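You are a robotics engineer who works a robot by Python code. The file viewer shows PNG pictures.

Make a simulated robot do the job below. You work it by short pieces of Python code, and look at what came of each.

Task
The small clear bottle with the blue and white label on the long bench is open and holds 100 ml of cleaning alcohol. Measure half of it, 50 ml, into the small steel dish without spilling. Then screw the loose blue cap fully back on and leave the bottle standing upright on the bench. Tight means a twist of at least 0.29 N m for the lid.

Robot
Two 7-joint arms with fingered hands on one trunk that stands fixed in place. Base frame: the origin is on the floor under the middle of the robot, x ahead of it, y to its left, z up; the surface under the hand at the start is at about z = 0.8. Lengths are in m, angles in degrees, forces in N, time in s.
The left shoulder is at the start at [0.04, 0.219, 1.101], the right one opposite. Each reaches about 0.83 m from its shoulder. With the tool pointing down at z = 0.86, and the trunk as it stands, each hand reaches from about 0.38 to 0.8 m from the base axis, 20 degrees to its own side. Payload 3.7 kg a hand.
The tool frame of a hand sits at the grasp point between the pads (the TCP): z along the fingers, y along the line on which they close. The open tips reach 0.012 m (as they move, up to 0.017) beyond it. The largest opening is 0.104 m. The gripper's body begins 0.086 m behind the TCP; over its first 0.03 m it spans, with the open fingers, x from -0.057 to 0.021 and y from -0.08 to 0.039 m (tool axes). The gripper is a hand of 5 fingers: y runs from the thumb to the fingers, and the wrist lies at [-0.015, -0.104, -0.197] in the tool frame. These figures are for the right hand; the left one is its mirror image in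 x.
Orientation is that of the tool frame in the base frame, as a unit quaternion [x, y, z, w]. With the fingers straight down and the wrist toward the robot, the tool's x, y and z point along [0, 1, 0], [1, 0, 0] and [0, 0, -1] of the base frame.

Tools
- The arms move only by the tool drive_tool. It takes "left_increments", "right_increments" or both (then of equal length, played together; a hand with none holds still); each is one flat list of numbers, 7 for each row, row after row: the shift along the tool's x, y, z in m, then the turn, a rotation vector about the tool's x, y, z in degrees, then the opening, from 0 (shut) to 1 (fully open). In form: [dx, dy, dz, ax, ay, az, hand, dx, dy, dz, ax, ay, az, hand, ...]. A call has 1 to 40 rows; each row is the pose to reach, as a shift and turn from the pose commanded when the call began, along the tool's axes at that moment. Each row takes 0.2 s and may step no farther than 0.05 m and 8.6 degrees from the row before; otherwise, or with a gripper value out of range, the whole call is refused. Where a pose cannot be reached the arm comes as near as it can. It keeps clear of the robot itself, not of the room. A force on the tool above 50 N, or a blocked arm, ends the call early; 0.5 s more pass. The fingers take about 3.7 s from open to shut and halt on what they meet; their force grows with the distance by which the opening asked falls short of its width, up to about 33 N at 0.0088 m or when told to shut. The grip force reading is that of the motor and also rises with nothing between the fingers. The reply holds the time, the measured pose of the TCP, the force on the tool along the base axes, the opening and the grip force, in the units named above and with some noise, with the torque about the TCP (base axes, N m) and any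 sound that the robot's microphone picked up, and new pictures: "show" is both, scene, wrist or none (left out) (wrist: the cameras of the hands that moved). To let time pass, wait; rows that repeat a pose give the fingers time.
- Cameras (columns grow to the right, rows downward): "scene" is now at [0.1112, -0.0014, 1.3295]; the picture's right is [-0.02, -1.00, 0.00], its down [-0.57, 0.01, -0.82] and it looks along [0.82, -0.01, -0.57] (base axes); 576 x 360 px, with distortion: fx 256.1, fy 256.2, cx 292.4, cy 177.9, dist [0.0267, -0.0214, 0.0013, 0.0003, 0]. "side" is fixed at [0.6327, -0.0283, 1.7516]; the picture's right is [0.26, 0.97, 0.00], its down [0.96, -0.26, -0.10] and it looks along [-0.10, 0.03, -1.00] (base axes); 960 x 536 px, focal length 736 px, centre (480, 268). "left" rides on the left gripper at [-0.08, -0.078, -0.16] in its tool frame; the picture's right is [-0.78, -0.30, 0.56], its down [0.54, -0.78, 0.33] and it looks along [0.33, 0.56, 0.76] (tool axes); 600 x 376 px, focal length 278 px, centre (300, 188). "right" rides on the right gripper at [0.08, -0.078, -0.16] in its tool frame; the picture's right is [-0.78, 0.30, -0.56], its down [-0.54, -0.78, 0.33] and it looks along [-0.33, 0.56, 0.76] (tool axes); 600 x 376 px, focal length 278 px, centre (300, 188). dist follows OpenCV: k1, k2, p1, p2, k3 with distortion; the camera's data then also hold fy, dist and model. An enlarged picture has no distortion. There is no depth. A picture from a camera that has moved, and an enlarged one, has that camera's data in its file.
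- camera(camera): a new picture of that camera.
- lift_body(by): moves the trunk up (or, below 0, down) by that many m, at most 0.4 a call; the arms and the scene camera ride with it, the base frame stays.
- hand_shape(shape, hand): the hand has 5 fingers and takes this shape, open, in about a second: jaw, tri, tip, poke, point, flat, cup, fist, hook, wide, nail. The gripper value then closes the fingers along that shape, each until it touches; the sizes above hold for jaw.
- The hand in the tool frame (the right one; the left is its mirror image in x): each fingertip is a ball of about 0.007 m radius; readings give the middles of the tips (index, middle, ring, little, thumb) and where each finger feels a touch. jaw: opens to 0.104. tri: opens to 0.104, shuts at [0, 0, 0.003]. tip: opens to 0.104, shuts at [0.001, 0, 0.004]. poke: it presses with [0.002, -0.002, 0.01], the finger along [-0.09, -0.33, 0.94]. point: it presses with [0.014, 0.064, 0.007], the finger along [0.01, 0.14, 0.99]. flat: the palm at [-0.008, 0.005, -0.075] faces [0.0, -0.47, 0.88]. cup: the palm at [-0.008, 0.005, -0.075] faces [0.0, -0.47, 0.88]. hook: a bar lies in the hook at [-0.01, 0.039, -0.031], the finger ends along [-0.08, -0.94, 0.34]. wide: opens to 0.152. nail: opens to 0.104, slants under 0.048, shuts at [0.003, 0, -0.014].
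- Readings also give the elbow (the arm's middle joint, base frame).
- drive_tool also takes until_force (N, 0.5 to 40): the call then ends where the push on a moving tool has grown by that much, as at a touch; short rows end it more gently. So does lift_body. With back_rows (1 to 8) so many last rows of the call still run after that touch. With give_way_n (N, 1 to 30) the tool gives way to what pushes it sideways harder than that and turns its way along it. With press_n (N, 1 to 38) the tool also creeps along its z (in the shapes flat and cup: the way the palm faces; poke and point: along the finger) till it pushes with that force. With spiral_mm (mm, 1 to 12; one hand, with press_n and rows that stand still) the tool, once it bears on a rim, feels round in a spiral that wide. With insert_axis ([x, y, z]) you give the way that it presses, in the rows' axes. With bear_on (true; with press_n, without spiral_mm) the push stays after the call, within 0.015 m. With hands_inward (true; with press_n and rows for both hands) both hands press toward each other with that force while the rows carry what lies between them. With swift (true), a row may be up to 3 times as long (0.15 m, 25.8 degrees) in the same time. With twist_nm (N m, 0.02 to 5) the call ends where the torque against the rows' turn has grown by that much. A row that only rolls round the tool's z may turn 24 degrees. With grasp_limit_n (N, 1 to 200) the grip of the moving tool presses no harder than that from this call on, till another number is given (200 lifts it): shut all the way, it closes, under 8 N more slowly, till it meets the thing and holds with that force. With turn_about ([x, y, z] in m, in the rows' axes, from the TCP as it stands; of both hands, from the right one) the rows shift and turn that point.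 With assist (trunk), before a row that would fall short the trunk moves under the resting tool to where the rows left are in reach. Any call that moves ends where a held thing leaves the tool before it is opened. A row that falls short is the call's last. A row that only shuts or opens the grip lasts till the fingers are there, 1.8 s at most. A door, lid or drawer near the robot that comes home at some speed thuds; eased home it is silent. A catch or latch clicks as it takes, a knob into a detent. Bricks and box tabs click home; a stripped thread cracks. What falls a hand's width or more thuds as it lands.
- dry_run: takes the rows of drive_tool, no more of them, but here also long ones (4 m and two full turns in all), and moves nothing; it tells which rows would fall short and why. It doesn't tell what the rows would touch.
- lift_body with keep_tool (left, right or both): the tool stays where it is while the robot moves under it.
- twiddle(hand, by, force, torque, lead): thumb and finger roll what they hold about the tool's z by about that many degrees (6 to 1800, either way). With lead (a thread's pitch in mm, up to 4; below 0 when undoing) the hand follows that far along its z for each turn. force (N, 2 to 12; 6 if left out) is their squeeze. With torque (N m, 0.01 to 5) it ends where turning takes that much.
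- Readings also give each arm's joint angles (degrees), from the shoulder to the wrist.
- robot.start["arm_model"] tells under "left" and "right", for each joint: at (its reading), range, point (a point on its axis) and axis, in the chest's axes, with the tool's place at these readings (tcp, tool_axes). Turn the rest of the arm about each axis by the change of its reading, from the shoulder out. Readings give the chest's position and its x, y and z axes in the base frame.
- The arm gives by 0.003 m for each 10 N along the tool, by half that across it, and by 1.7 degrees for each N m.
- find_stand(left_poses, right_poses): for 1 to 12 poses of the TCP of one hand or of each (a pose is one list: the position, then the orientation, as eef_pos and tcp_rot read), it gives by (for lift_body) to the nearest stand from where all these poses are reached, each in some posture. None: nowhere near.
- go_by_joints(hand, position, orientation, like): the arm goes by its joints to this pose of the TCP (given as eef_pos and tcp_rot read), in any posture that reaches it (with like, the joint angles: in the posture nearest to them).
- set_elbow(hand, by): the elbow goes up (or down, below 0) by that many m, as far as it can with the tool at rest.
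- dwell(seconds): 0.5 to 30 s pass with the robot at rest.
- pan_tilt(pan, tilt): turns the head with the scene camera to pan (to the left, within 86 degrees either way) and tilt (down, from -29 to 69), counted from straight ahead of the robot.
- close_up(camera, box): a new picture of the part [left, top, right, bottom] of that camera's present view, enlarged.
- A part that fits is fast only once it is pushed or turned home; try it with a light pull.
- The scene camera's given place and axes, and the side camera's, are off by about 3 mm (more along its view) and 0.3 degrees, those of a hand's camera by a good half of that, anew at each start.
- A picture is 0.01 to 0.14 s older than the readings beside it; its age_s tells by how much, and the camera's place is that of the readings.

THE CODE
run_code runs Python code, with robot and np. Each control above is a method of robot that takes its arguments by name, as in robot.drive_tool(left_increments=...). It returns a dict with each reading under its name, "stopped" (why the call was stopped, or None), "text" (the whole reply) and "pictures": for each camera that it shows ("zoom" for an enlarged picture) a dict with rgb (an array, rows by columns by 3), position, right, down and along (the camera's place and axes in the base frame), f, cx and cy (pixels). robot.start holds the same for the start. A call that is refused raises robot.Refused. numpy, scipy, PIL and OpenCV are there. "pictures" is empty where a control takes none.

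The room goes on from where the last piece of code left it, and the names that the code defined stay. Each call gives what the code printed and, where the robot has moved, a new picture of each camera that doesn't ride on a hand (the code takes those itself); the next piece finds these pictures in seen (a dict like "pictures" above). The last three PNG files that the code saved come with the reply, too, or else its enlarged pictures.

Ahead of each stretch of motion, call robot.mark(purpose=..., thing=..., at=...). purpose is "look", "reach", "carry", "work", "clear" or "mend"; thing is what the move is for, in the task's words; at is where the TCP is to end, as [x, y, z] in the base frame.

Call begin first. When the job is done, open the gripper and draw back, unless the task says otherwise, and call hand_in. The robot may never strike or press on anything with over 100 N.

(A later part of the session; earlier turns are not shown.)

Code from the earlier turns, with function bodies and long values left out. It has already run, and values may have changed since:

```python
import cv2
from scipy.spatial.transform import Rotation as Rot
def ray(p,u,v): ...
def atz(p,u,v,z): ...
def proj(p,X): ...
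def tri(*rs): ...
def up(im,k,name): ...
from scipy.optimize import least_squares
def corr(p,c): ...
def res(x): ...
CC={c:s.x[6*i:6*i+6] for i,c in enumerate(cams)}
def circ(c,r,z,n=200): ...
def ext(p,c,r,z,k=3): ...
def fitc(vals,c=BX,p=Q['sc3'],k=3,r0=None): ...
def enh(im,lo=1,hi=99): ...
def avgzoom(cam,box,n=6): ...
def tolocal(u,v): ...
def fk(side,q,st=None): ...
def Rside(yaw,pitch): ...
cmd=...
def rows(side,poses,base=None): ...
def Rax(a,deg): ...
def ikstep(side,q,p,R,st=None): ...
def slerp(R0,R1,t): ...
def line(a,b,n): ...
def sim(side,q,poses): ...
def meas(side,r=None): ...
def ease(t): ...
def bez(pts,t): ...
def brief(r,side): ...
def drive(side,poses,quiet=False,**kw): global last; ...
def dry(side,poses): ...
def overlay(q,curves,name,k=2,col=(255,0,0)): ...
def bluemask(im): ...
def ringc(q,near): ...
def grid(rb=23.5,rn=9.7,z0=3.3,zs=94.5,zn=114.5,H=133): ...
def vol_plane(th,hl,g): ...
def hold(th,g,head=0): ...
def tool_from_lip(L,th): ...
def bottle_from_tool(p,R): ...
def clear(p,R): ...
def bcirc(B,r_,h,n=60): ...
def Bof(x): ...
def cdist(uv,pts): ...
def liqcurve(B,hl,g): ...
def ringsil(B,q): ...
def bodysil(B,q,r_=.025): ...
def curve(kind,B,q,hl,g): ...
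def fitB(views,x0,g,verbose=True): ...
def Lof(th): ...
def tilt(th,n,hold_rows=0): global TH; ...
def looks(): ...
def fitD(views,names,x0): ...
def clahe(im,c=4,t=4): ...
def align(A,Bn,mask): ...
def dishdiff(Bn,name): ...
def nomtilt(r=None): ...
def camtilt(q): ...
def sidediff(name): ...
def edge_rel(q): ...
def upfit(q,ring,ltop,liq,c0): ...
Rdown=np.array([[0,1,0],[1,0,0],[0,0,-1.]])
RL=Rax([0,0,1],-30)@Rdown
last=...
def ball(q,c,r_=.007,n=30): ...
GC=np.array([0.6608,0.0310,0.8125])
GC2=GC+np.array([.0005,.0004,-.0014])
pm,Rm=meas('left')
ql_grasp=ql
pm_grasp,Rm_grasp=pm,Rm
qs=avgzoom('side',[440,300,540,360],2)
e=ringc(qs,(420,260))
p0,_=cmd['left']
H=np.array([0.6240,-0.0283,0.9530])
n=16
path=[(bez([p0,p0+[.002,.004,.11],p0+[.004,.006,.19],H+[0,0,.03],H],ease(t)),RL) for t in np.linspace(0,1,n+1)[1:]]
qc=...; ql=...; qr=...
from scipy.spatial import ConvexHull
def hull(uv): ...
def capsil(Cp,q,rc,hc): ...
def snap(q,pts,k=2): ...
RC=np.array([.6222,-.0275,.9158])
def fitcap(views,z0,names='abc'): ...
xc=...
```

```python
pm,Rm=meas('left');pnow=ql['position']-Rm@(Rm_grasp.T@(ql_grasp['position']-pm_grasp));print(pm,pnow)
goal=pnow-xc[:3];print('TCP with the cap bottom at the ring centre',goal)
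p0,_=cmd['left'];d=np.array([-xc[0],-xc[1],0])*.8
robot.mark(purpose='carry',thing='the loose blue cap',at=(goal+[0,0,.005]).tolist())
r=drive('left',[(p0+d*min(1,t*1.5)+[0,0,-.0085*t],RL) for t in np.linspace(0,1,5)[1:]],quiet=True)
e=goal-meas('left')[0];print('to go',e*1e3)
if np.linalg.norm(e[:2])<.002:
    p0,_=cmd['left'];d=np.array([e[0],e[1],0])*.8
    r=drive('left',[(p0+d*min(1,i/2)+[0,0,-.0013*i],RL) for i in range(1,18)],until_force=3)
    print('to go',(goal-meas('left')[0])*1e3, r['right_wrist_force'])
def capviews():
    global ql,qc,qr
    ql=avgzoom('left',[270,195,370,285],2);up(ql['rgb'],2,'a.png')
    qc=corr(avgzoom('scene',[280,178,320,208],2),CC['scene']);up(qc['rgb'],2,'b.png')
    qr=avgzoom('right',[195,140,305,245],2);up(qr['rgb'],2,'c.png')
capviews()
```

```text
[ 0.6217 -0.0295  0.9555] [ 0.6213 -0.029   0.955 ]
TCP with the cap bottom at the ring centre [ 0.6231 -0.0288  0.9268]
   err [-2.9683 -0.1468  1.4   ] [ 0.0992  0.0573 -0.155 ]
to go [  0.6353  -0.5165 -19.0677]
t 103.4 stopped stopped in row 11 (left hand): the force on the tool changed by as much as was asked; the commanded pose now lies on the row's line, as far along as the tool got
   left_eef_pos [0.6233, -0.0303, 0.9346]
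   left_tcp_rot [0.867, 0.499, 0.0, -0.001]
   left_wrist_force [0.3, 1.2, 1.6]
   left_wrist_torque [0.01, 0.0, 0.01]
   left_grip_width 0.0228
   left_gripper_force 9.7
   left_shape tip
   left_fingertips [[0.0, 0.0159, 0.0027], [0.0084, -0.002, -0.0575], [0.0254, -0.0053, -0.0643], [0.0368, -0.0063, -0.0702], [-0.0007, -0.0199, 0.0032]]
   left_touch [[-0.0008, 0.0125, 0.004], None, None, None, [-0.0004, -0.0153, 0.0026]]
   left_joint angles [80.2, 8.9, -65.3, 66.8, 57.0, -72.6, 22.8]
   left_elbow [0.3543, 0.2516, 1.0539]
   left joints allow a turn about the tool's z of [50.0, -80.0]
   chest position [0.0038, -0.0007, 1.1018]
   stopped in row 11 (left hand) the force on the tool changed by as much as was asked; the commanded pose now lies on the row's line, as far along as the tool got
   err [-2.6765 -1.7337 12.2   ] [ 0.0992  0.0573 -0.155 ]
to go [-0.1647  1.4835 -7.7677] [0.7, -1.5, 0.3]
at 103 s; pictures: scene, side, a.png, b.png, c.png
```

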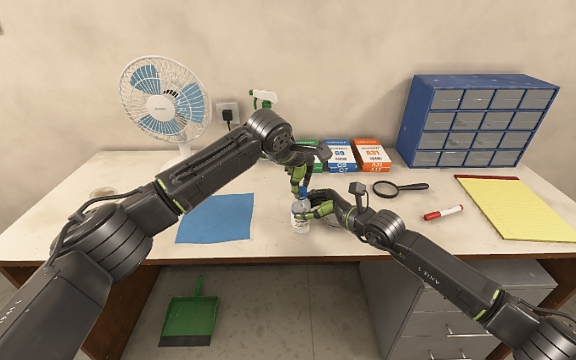

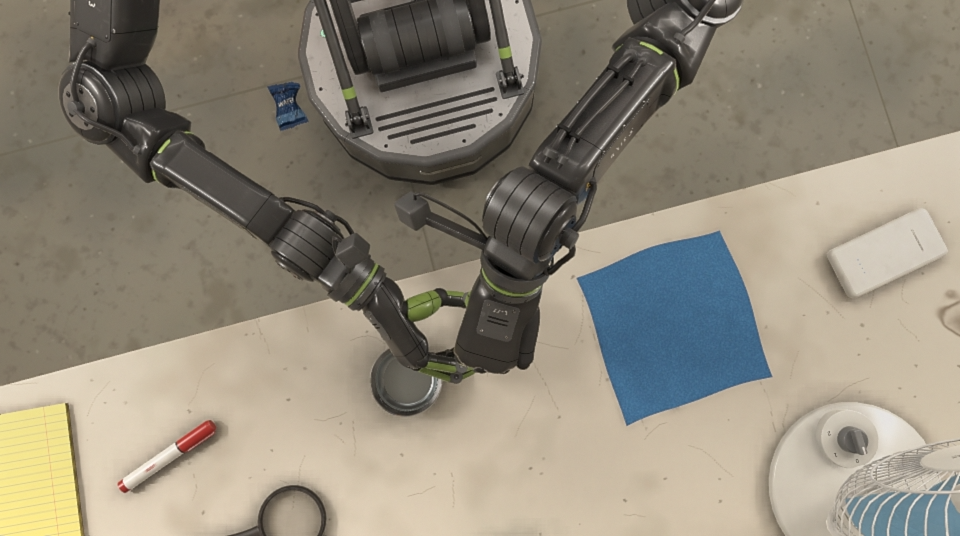

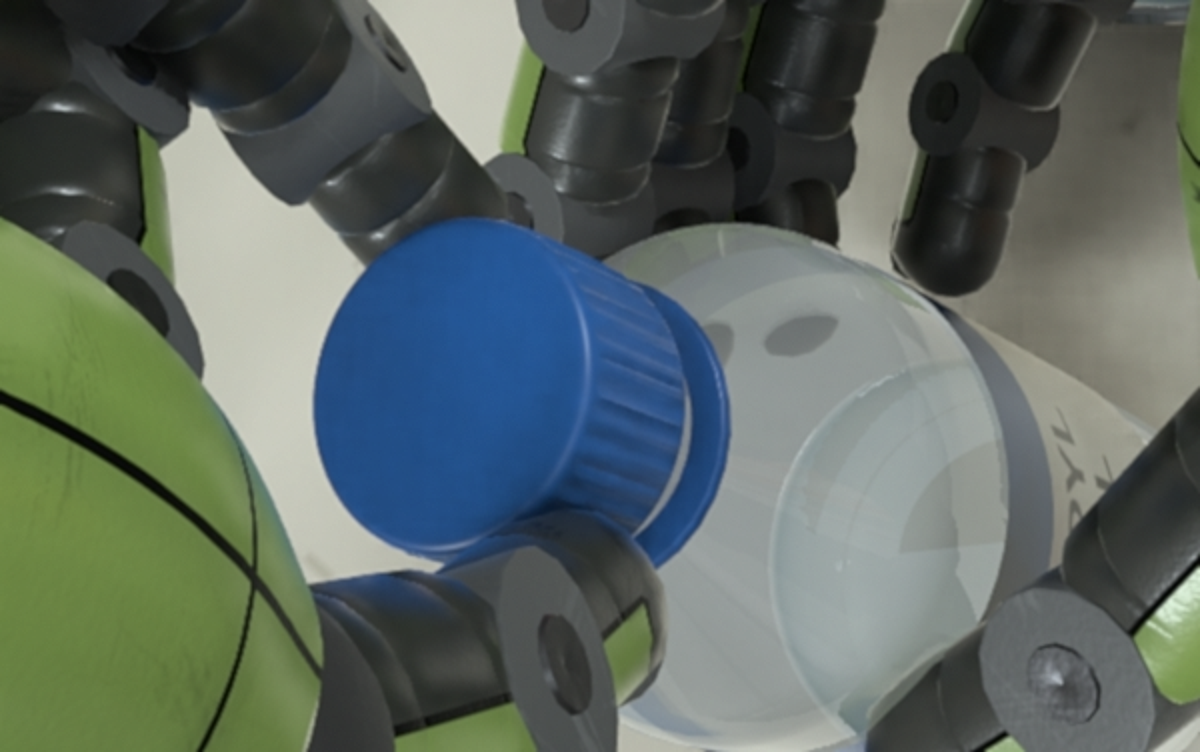

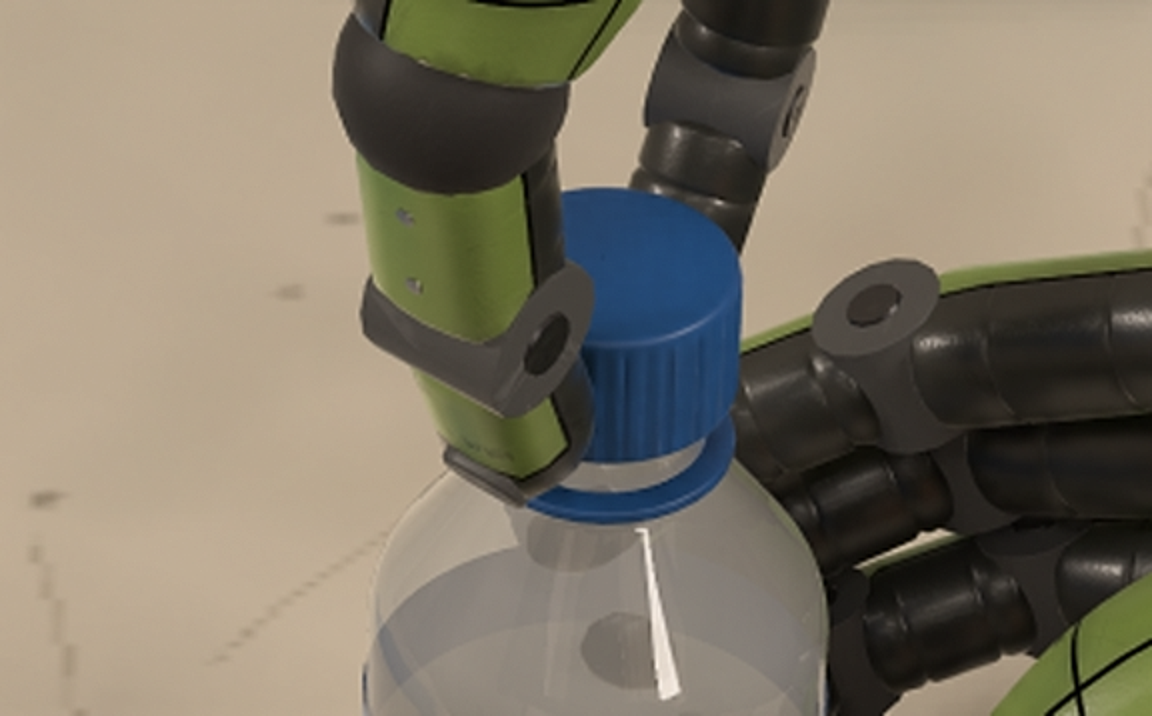

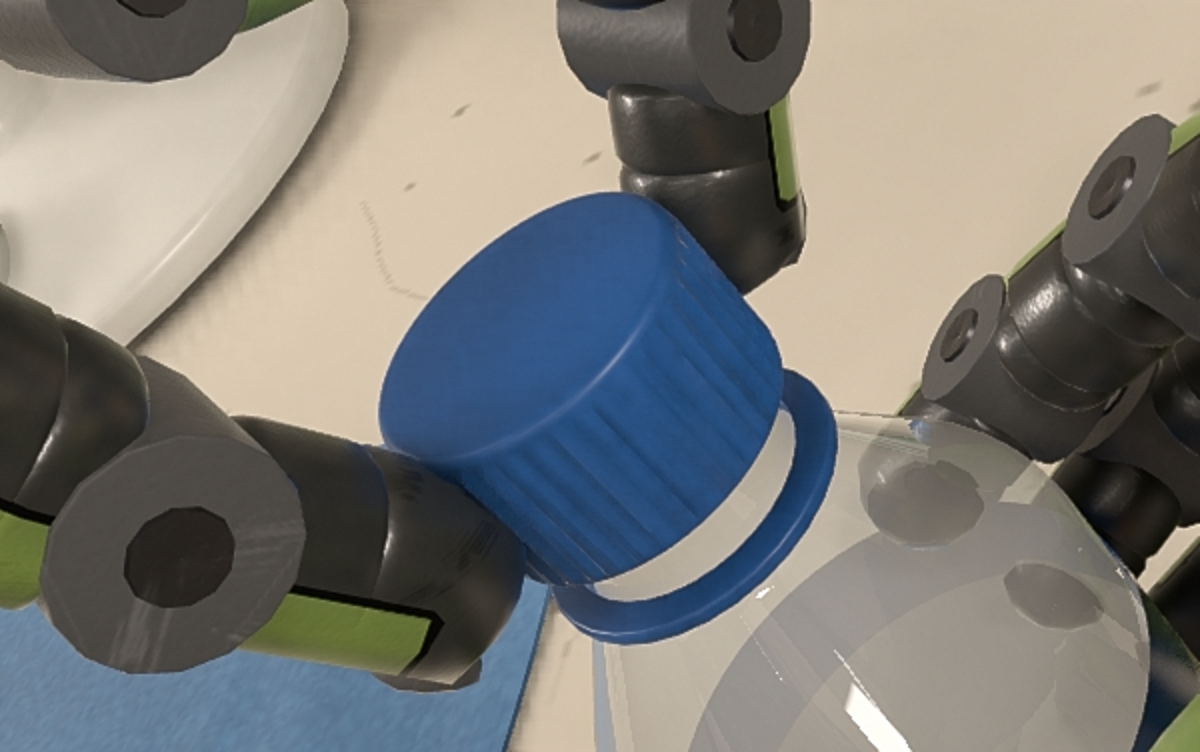

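```python
p0,R0=cmd['left']
robot.mark(purpose='work',thing='screw the blue cap onto the bottle',at=(goal+[0,0,.003]).tolist())
r=drive('left',[(p0+np.array([.0002,.0011,0])*t,R0) for t in(.35,.7,1)],press_n=3.5)
print('to go',(goal-meas('left')[0])*1e3)
r=robot.twiddle(hand='left',by=150,force=8,torque=0.15,lead=3);last=r;print(r['text']);cmd['left']=meas('left')
print('to go',(goal-meas('left')[0])*1e3)
qr0=qr;capviews()
```

```text
t 104.3 stopped None
   left_eef_pos [0.6241, -0.0285, 0.9358]
   left_tcp_rot [0.867, 0.499, -0.001, 0.0]
   left_wrist_force [-1.8, 0.4, 4.1]
   left_wrist_torque [0.04, 0.0, -0.04]
   left_grip_width 0.0229
   left_gripper_force 9.9
   left_shape tip
   left_fingertips [[0.0, 0.0159, 0.0027], [0.0084, -0.002, -0.0575], [0.0254, -0.0053, -0.0643], [0.0368, -0.0063, -0.0702], [-0.0007, -0.0199, 0.0032]]
   left_touch [[-0.0002, 0.0116, 0.0046], None, None, None, [0.0007, -0.0147, 0.0027]]
   left_joint angles [80.1, 8.9, -65.3, 66.6, 57.1, -72.4, 22.6]
   left_elbow [0.3543, 0.2516, 1.0539]
   left joints allow a turn about the tool's z of [50.0, -80.0]
   chest position [0.0035, -0.0007, 1.1019]
   err [0.6 0.7 1.2] [-0.1564  0.0421  0.0001]
to go [-0.9647 -0.3165 -8.9677]
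time: 115.1
left_eef_pos: [0.6246, -0.0271, 0.9316]
left_tcp_rot: [0.867, 0.499, 0.0, -0.001]
left_wrist_force: [-0.3, 0.1, 0.1]
left_wrist_torque: [0.01, -0.02, -0.01]
left_grip_width: 0.0313
left_gripper_force: 0.0
left_shape: tip
left_fingertips: [[-0.0021, 0.0212, 0.0041], [0.008, -0.003, -0.0508], [0.0252, -0.0062, -0.0579], [0.0371, -0.0063, -0.0651], [0.0006, -0.0243, 0.0034]]
left_joint angles: [79.8, 9.1, -65.4, 66.7, 56.9, -72.2, 22.6]
left_elbow: [0.3528, 0.2511, 1.0542]
right_eef_pos: [0.6242, -0.029, 0.8781]
right_tcp_rot: [0.645, 0.528, 0.432, -0.344]
right_wrist_force: [0.1, -0.3, 1.8]
right_wrist_torque: [-0.03, -0.07, -0.02]
right_grip_width: 0.0351
right_gripper_force: 20.0
right_shape: jaw
right_fingertips: [[0.0047, 0.0263, 0.0056], [-0.011, 0.0256, 0.0053], [-0.0273, 0.0248, -0.0002], [-0.0428, 0.0193, -0.0119], [0.0006, -0.0316, 0.0028]]
right_touch: [[0.0052, 0.0207, 0.0041], [-0.0117, 0.0218, 0.0042], [-0.0254, 0.0195, 0.0026], -, [0.001, -0.0272, 0.0038]]
right_joint angles: [47.0, 31.9, -54.0, 87.3, -133.3, 24.4, -97.5]
right_elbow: [0.2509, -0.3748, 0.9218]
trunk travel left (down, up): [-0.339, 0.132]
chest position: [0.004, -0.0007, 1.1018]
chest axes: [[1.0, 0.0, -0.0027], [0.0, 1.0, 0.0007], [0.0027, -0.0007, 1.0]]
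head pan, tilt: [-1.0, 34.8]
fingers rolled: 151.0
strokes: 5
to go [-1.4647 -1.7165 -4.7677]
at 115 s; pictures: scene, side, a.png, b.png, c.png
```

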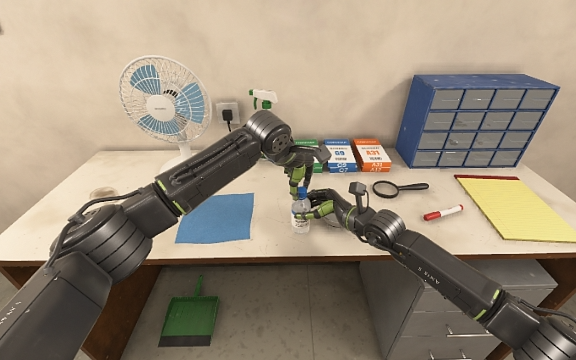

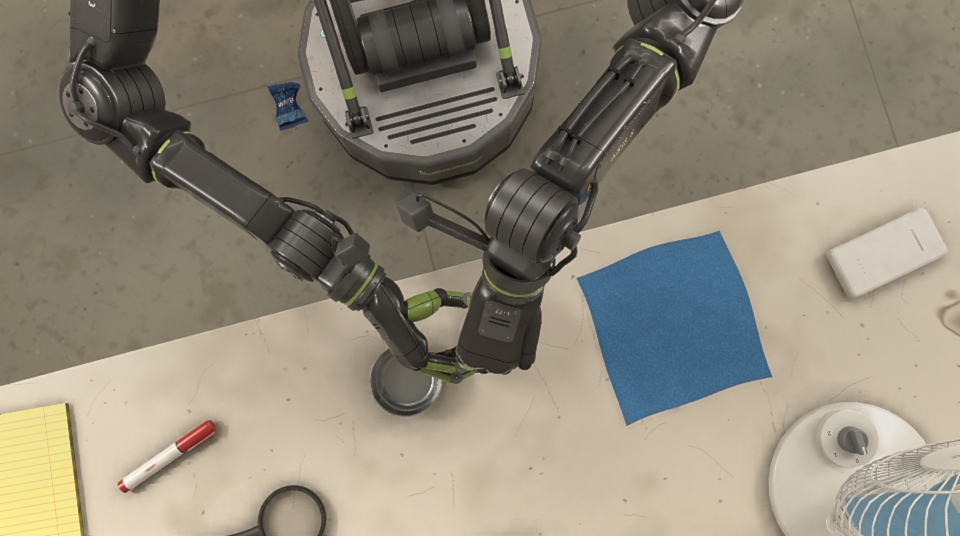

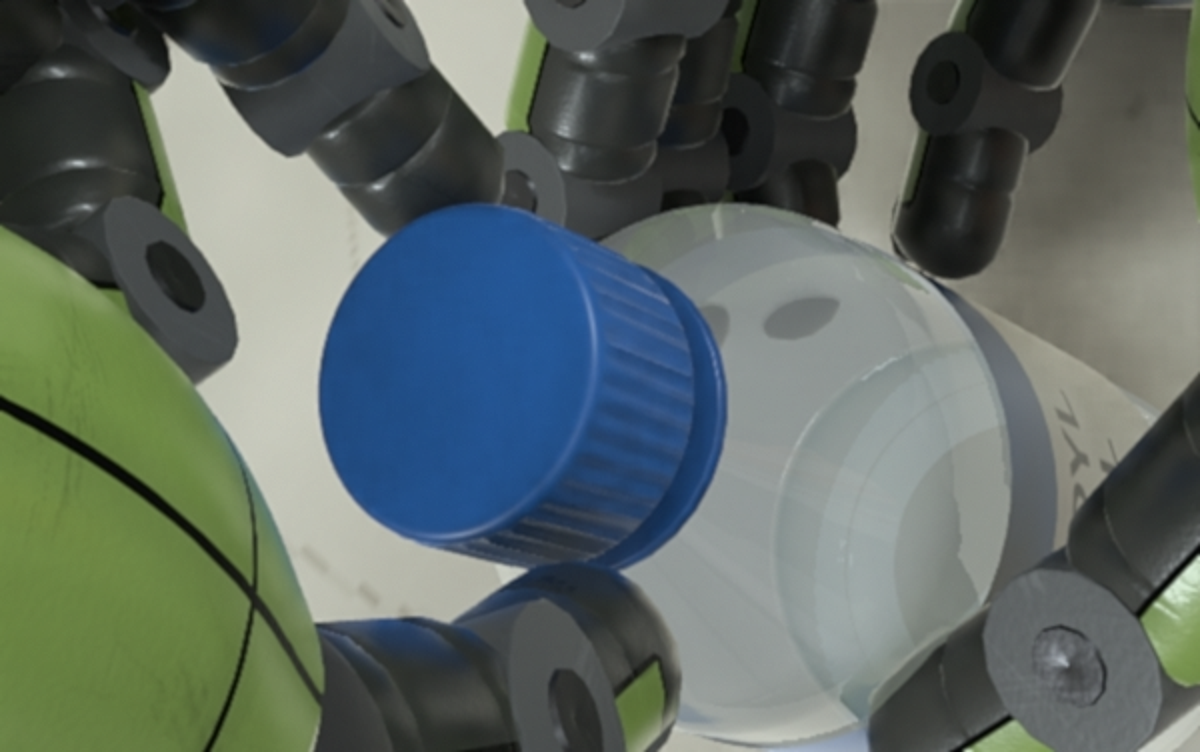

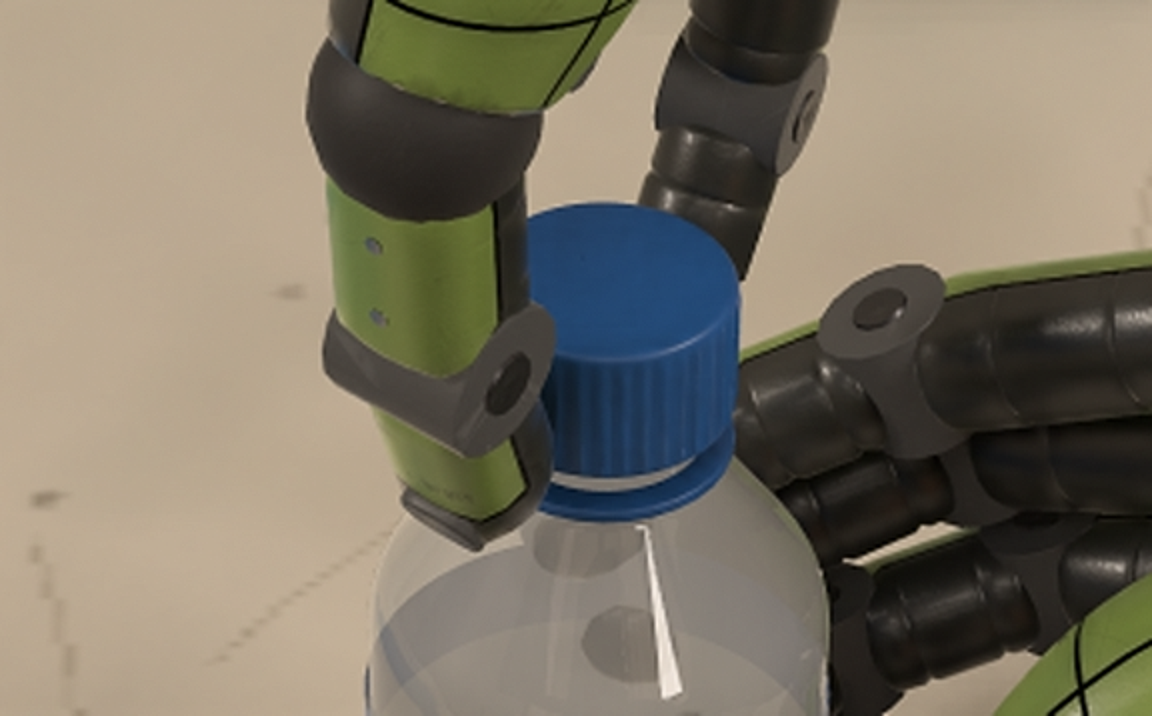

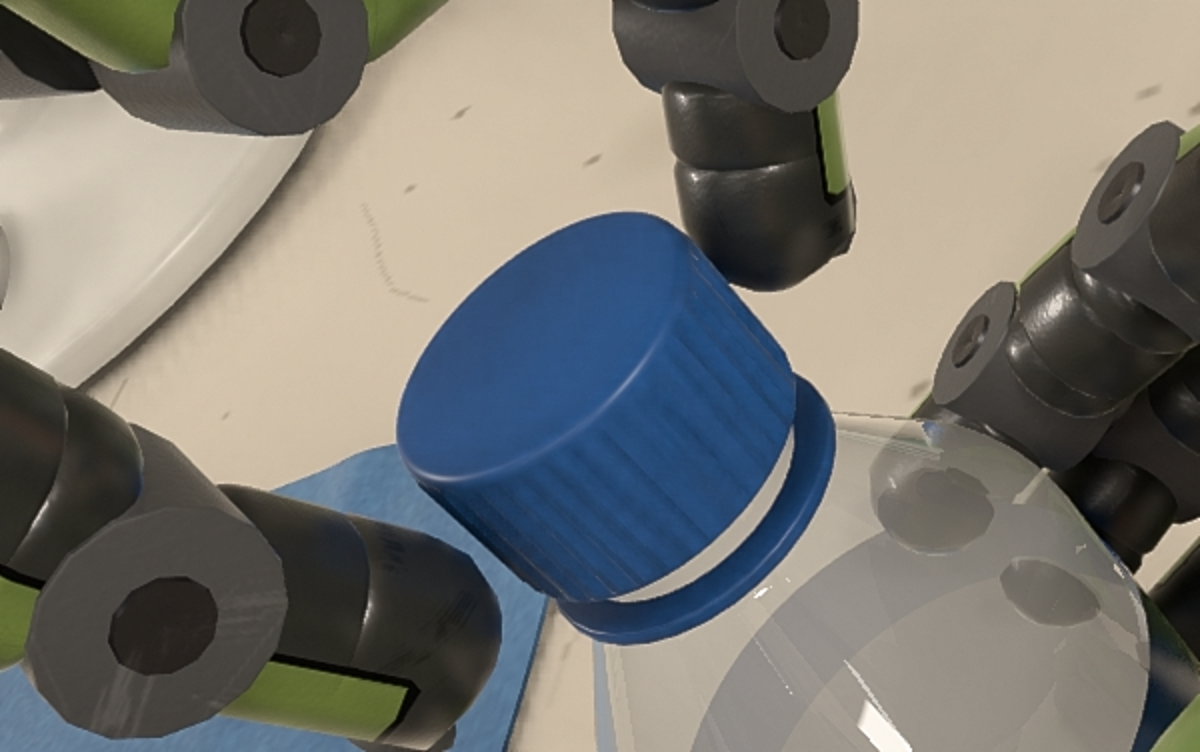

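```python
r=robot.twiddle(hand='left',by=540,force=9,torque=0.12,lead=3);last=r;print(r['text']);cmd['left']=meas('left')
print('to go',(goal-meas('left')[0])*1e3)
qr1=qr;capviews()
```

```text
time: 150.7
left_eef_pos: [0.6234, -0.0283, 0.9333]
left_tcp_rot: [0.988, 0.155, -0.003, -0.005]
left_wrist_force: [-0.4, 0.4, 0.2]
left_mean force: [0.34, 0.04, 0.27]
left_wrist_torque: [0.02, 0.02, 0.01]
left_grip_width: 0.0313
left_gripper_force: 0.0
left_shape: tip
left_fingertips: [[0.0004, 0.0238, 0.0032], [0.0081, -0.003, -0.0502], [0.0249, -0.0067, -0.0588], [0.0359, -0.0096, -0.0628], [-0.0001, -0.0238, 0.0023]]
left_joint angles: [81.8, 2.3, -56.0, 41.9, 81.4, -76.4, -38.9]
left_elbow: [0.3549, 0.2146, 1.0696]
right_eef_pos: [0.6242, -0.0291, 0.8778]
right_tcp_rot: [0.646, 0.528, 0.429, -0.345]
right_wrist_force: [0.2, 0.4, 0.9]
right_mean force: [0.05, 0.0, 0.91]
right_wrist_torque: [-0.01, 0.03, 0.0]
right_grip_width: 0.0348
right_gripper_force: 19.8
right_shape: jaw
right_fingertips: [[0.0068, 0.0249, 0.0039], [-0.011, 0.0256, 0.0053], [-0.0273, 0.0248, -0.0002], [-0.0428, 0.0193, -0.0119], [0.0013, -0.0321, 0.0031]]
right_touch: [[0.007, 0.0205, 0.004], [-0.0119, 0.0213, 0.0036], [-0.026, 0.02, 0.0018], -, [0.0011, -0.0273, 0.0042]]
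right_joint angles: [47.0, 31.9, -54.0, 87.4, -133.3, 24.6, -97.4]
right_elbow: [0.2509, -0.3748, 0.9218]
trunk travel left (down, up): [-0.339, 0.132]
chest position: [0.0042, -0.0008, 1.1018]
chest axes: [[1.0, 0.0, -0.0029], [0.0, 1.0, 0.0008], [0.0029, -0.0008, 1.0]]
head pan, tilt: [-1.0, 34.8]
fingers rolled: 216.0
strokes: 9
stopped: the twist at the wrist rose to the torque asked for
to go [-0.2647 -0.5165 -6.4677]
at 151 s; pictures: scene, side, a.png, b.png, c.png
```

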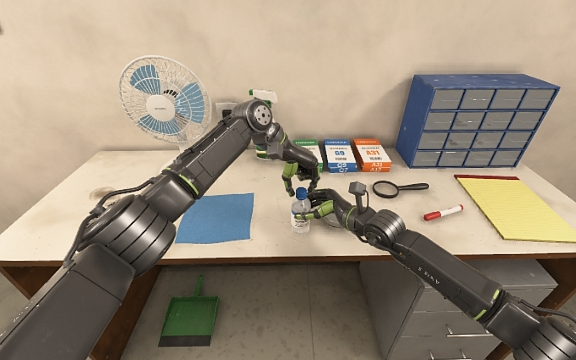

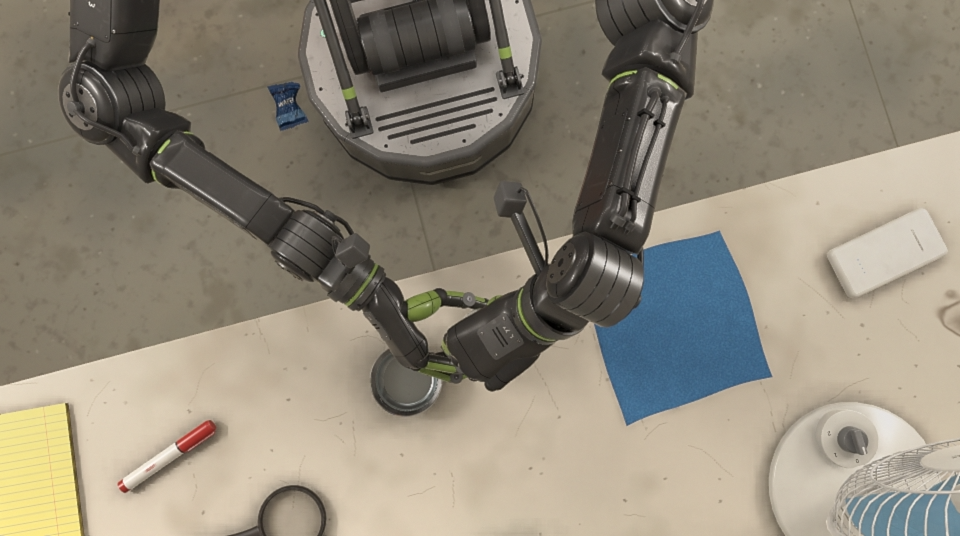

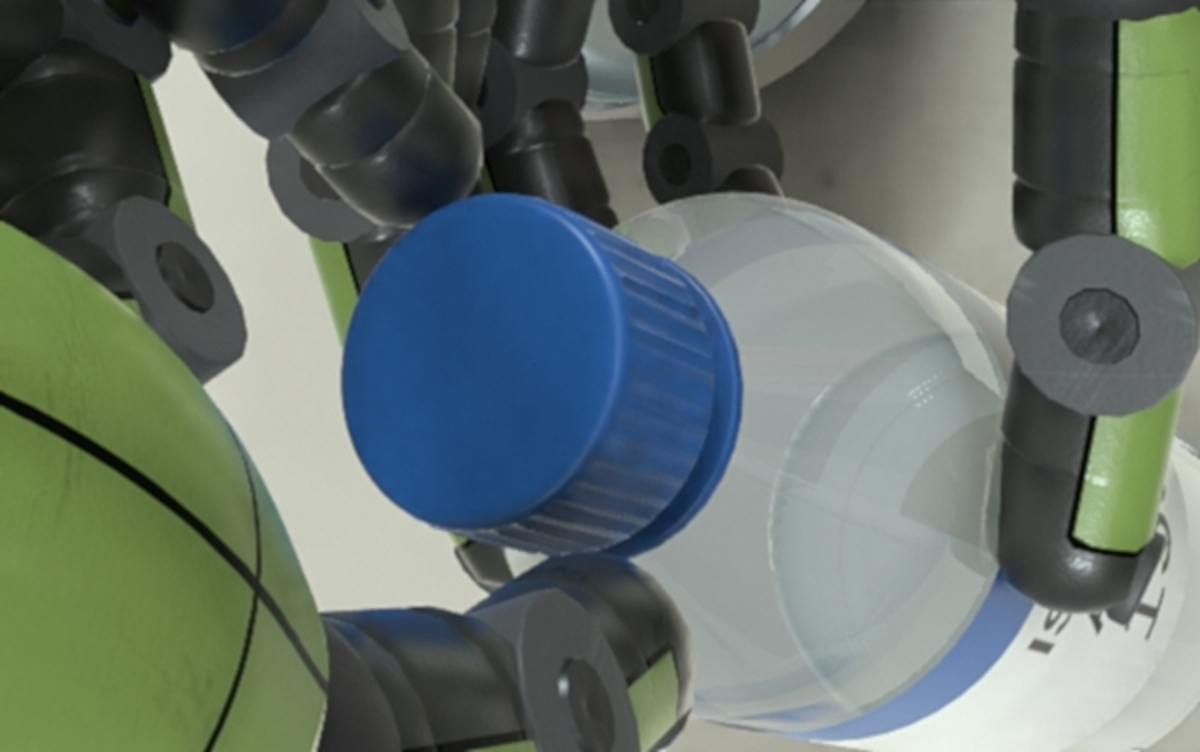

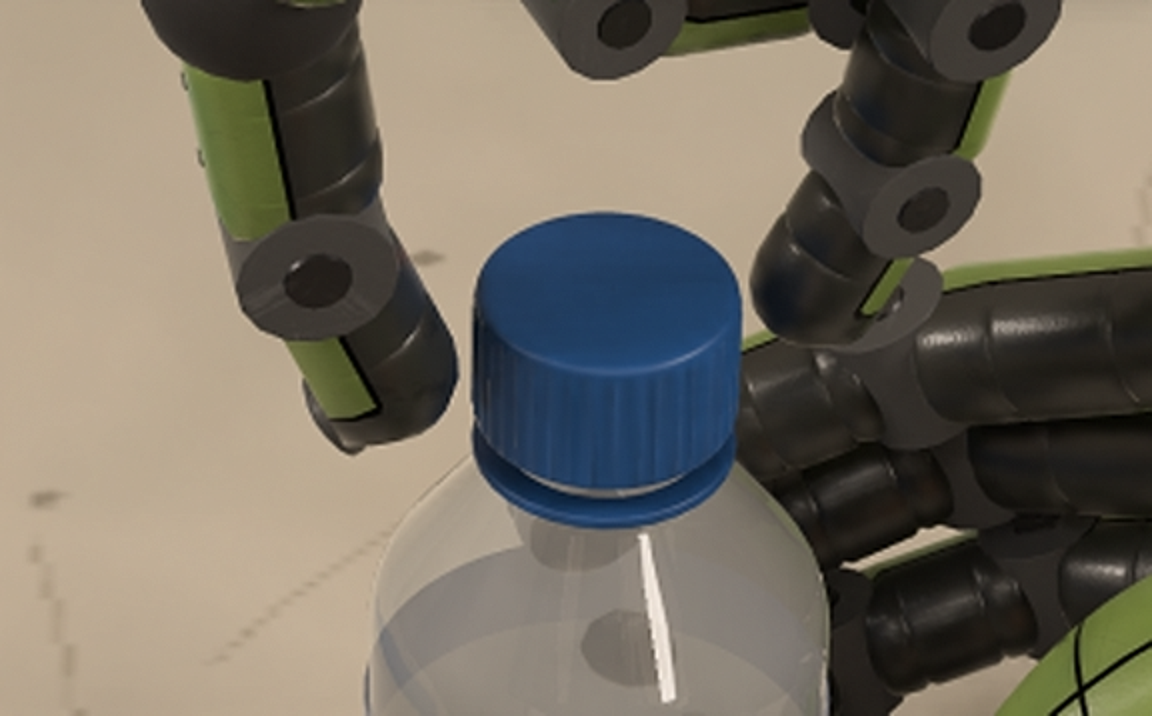

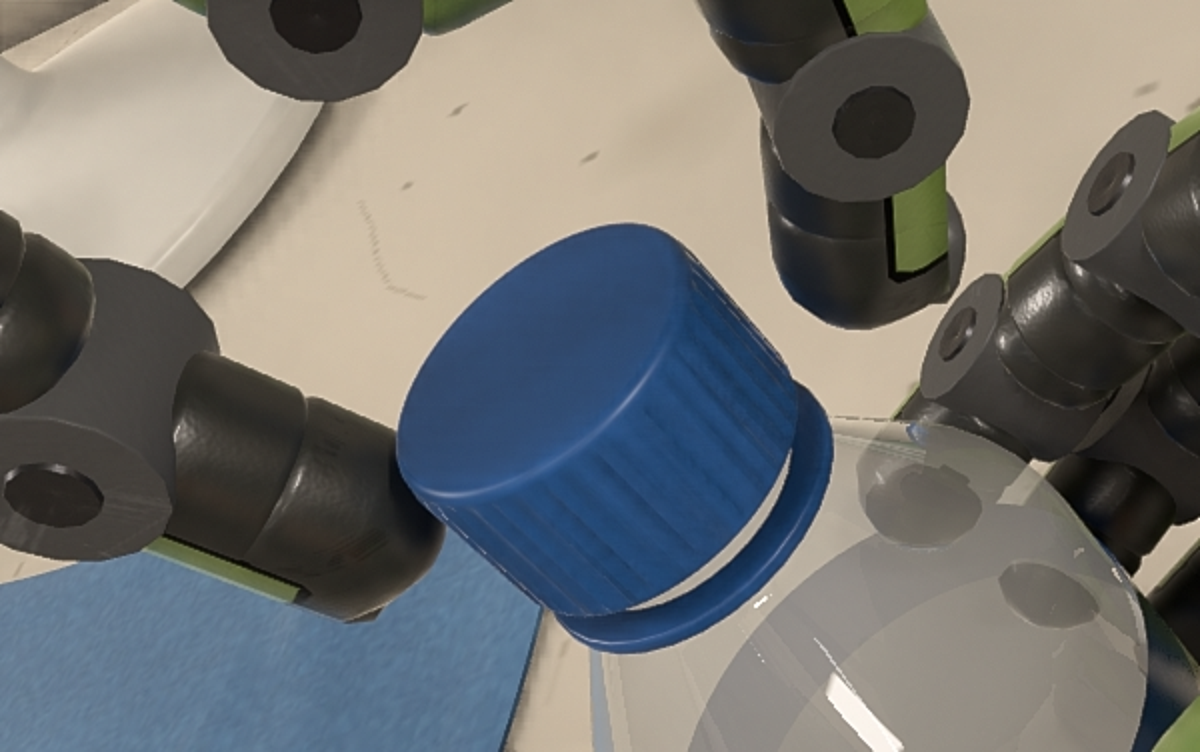

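```python
RC=np.array([.6222,-.0284,.9158])
xc2=fitcap([(ql,[(500,193),(425,217),(368,280),(342,370),(355,450),(400,505),(570,209),(640,245),(500,545),(560,556)],[(690,275),(725,320),(743,390),(733,455),(700,510),(660,545)]),
(qc,[(607,212),(680,226),(725,258),(742,305),(740,380),(535,226),(490,258),(473,305),(472,380)],[(472,440),(487,485),(534,516),(604,528),(679,514),(724,478),(737,440)]),
(qr,[(635,223),(555,245),(475,305),(420,375),(397,440),(410,487),(690,250),(770,342),(470,552),(520,595)],[(815,396),(833,450),(807,540),(747,606),(682,641),(620,653),(570,634)])],.005)
qlab=corr(avgzoom('scene',[264,182,360,242],2),CC['scene']);up(qlab['rgb'],3,'a.png')
```

```text
[ 0.02 -0.16 -0.04  0.09 -0.02  0.05  0.05  0.14 -0.03  0.09] [ 0.04  0.03 -0.07 -0.1  -0.03  0.06]
[ 0.11 -0.03  0.01  0.1  -0.12  0.08  0.08 -0.11 -0.06] [-0.05  0.25 -0.01 -0.    0.    0.08  0.01]
[-0.22 -0.08 -0.09 -0.04  0.1   0.33  0.06  0.04 -0.19 -0.25] [ 0.24 -0.05 -0.1  -0.02 -0.01  0.06  0.12]
cap bottom rel. ring mm [-0.0788  0.1007  4.7437] tilt deg [ 0.5176 -1.8994] r,h [14.0779 15.3528] shifts [-1.9307  1.4491 -0.2875 -0.6402  0.6454  1.9476  1.5697  1.3328 -0.8676]
at 151 s; pictures: b.png, c.png, a.png
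```

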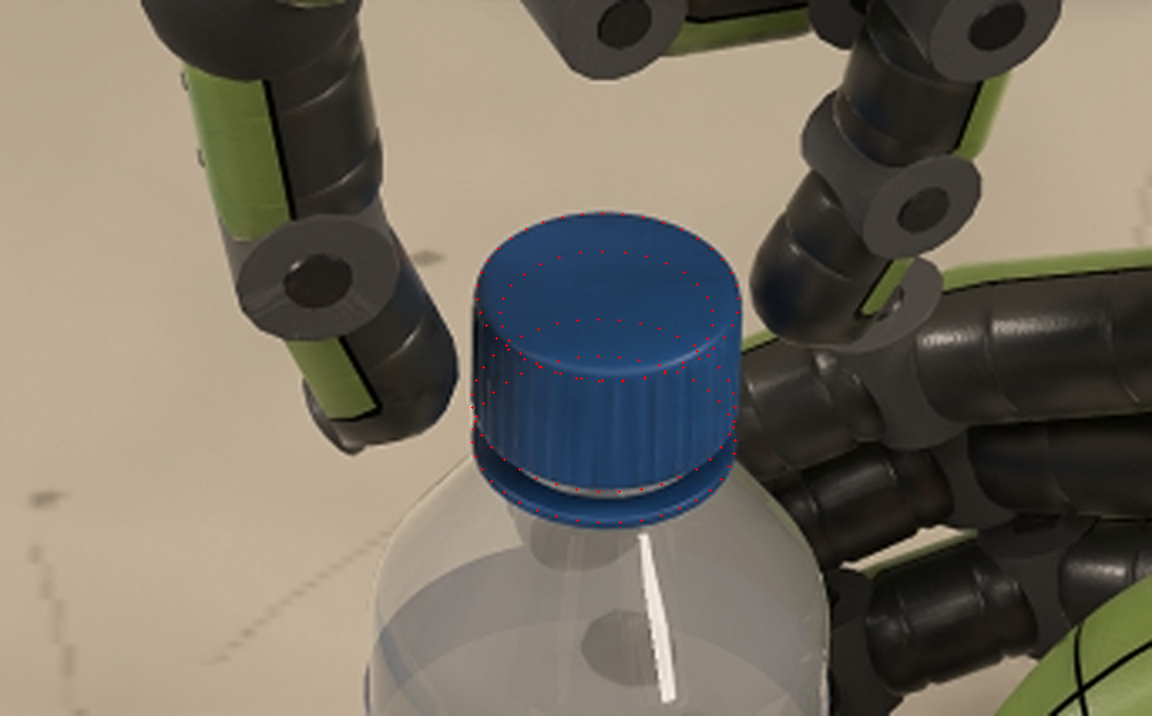

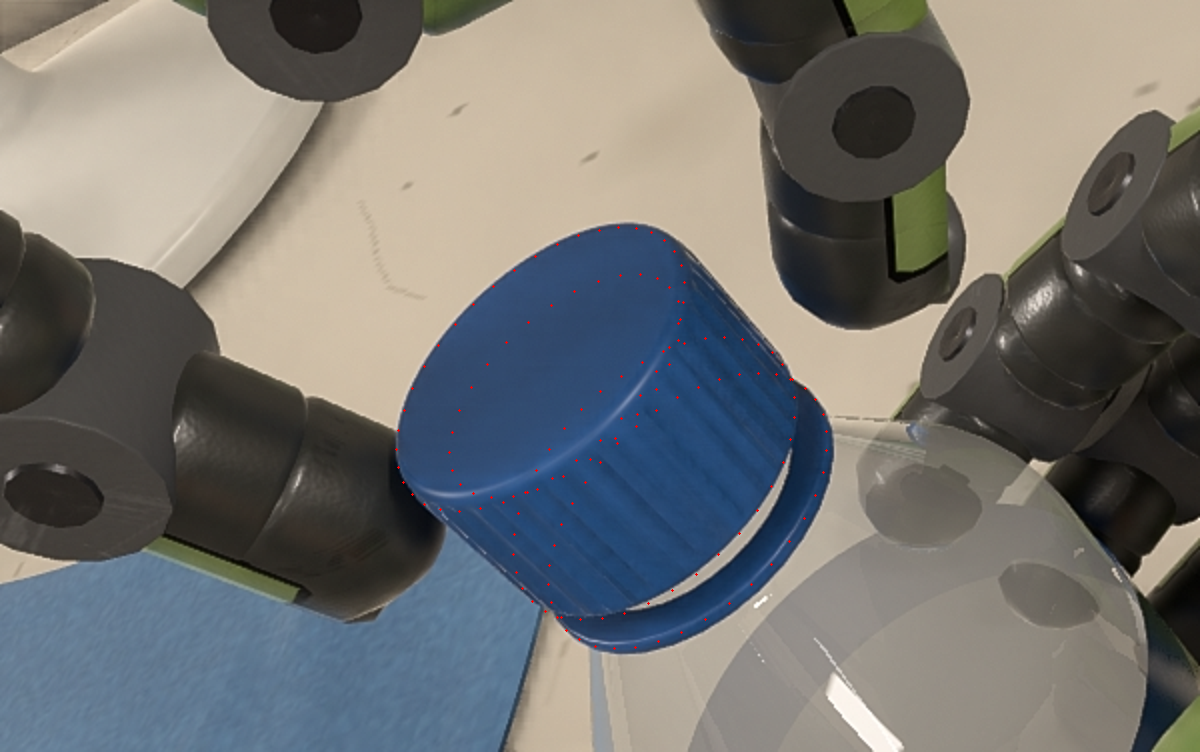

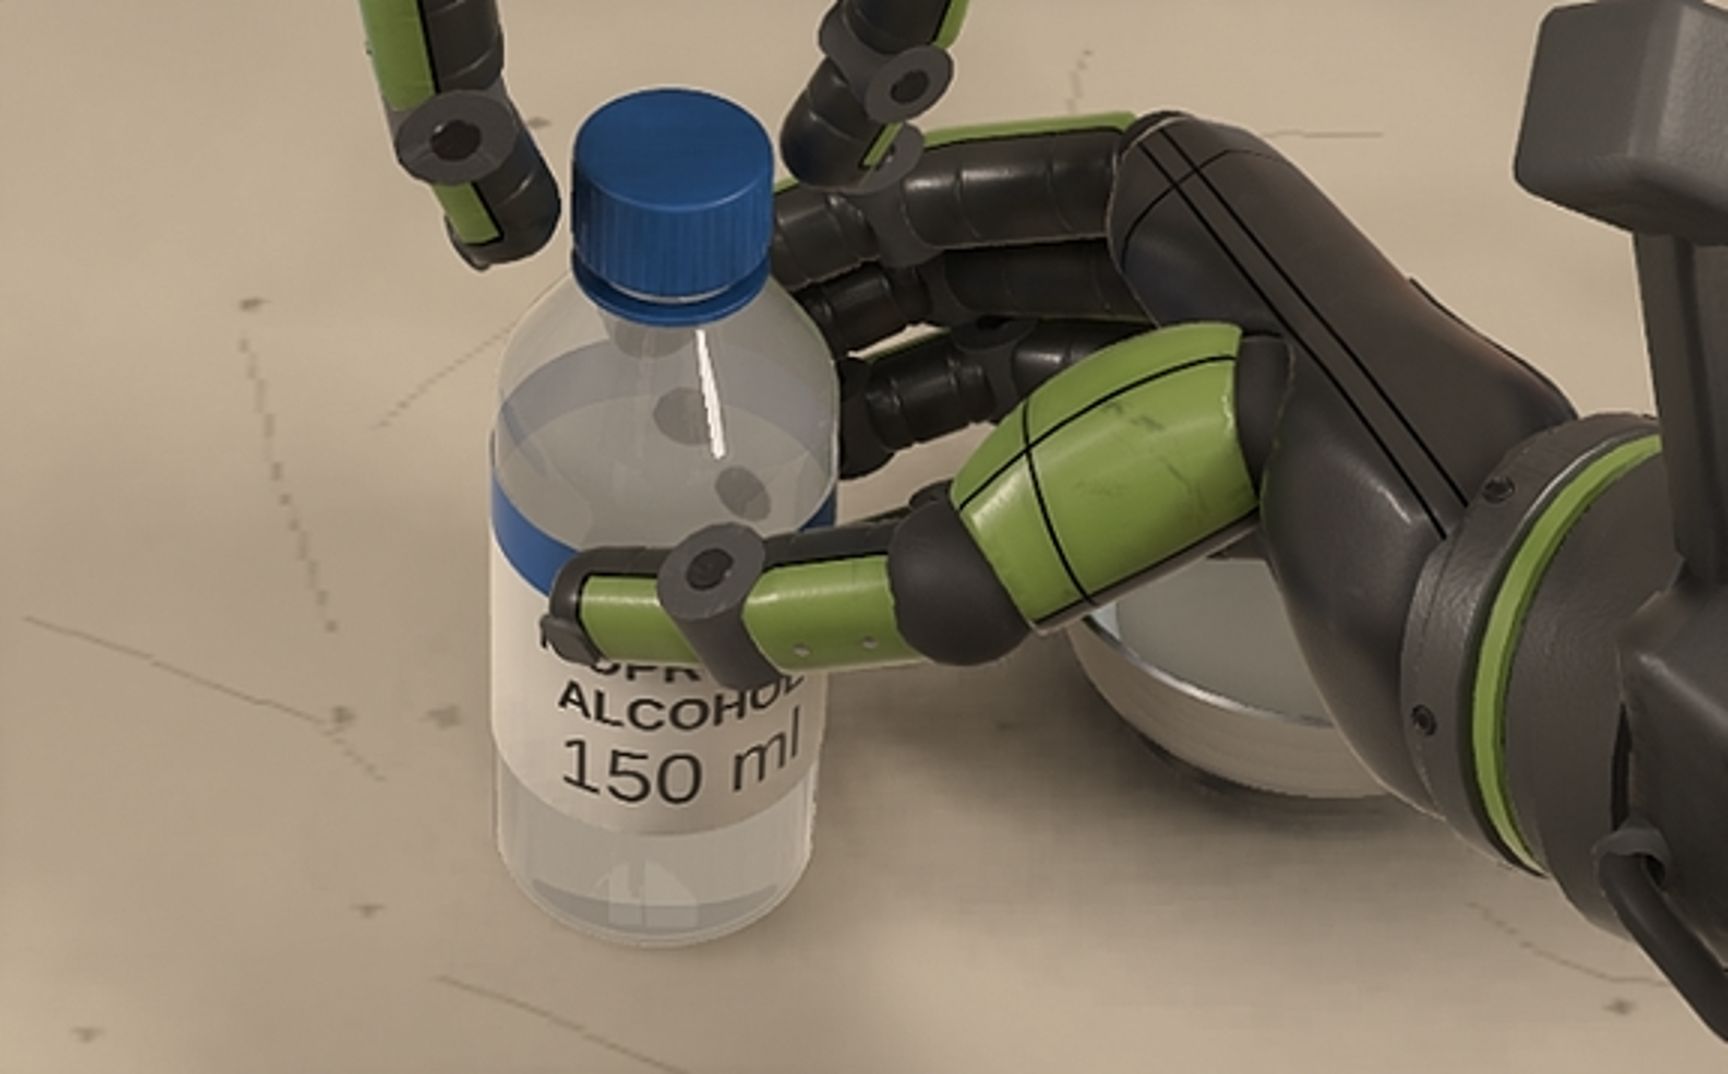

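```python
C=np.array([.6214,-.0292,goal[2]+.0040])
def capPose(yaw,dz=0,off=.0016):
    R=Rax([0,0,1],yaw)@Rdown;return C+R[:,1]*off+[0,0,dz],R
p0,R0=cmd['left'];p1,R1=capPose(-22);n=9
path=[(p0+(p1-p0)*ease(t),slerp(R0,R1,ease(t)),0.36) for t in np.linspace(0,1,n+1)[1:]]
if dry('left',path):
    robot.mark(purpose='work',thing='screw the blue cap tight',at=p1.tolist())
    r=drive('left',path)
    capviews()
```

```text
max step 0.00048687342347793384 8.327602957536323
every row is in reach
left fingertips at the last pose, as now bent (base frame): [[0.646, -0.039, 0.927], [0.624, -0.02, 0.98], [0.626, -0.004, 0.989], [0.629, 0.007, 0.993], [0.601, -0.021, 0.927]]
t 152.8 stopped None
   left_eef_pos [0.6233, -0.0296, 0.931]
   left_tcp_rot [0.829, 0.559, -0.002, 0.002]
   left_wrist_force [-1.6, -0.4, -1.6]
   left_wrist_torque [-0.01, -0.03, 0.01]
   left_grip_width 0.0341
   left_gripper_force 0.1
   left_shape tip
   left_fingertips [[-0.0004, 0.0257, 0.0043], [0.0092, -0.0029, -0.0472], [0.0254, -0.0067, -0.0565], [0.0353, -0.009, -0.0617], [0.0004, -0.0253, 0.0032]]
   left_joint angles [79.4, 8.2, -65.4, 68.7, 51.2, -75.3, 33.0]
   left_elbow [0.3549, 0.2436, 1.0482]
   left joints allow a turn about the tool's z of [60.0, -70.0]
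   chest position [0.0041, -0.0009, 1.1016]
   err [0.4165 0.1994 0.1677] [-0.3182  0.0619 -0.0159]
at 153 s; pictures: scene, side, a.png, b.png, c.png
```

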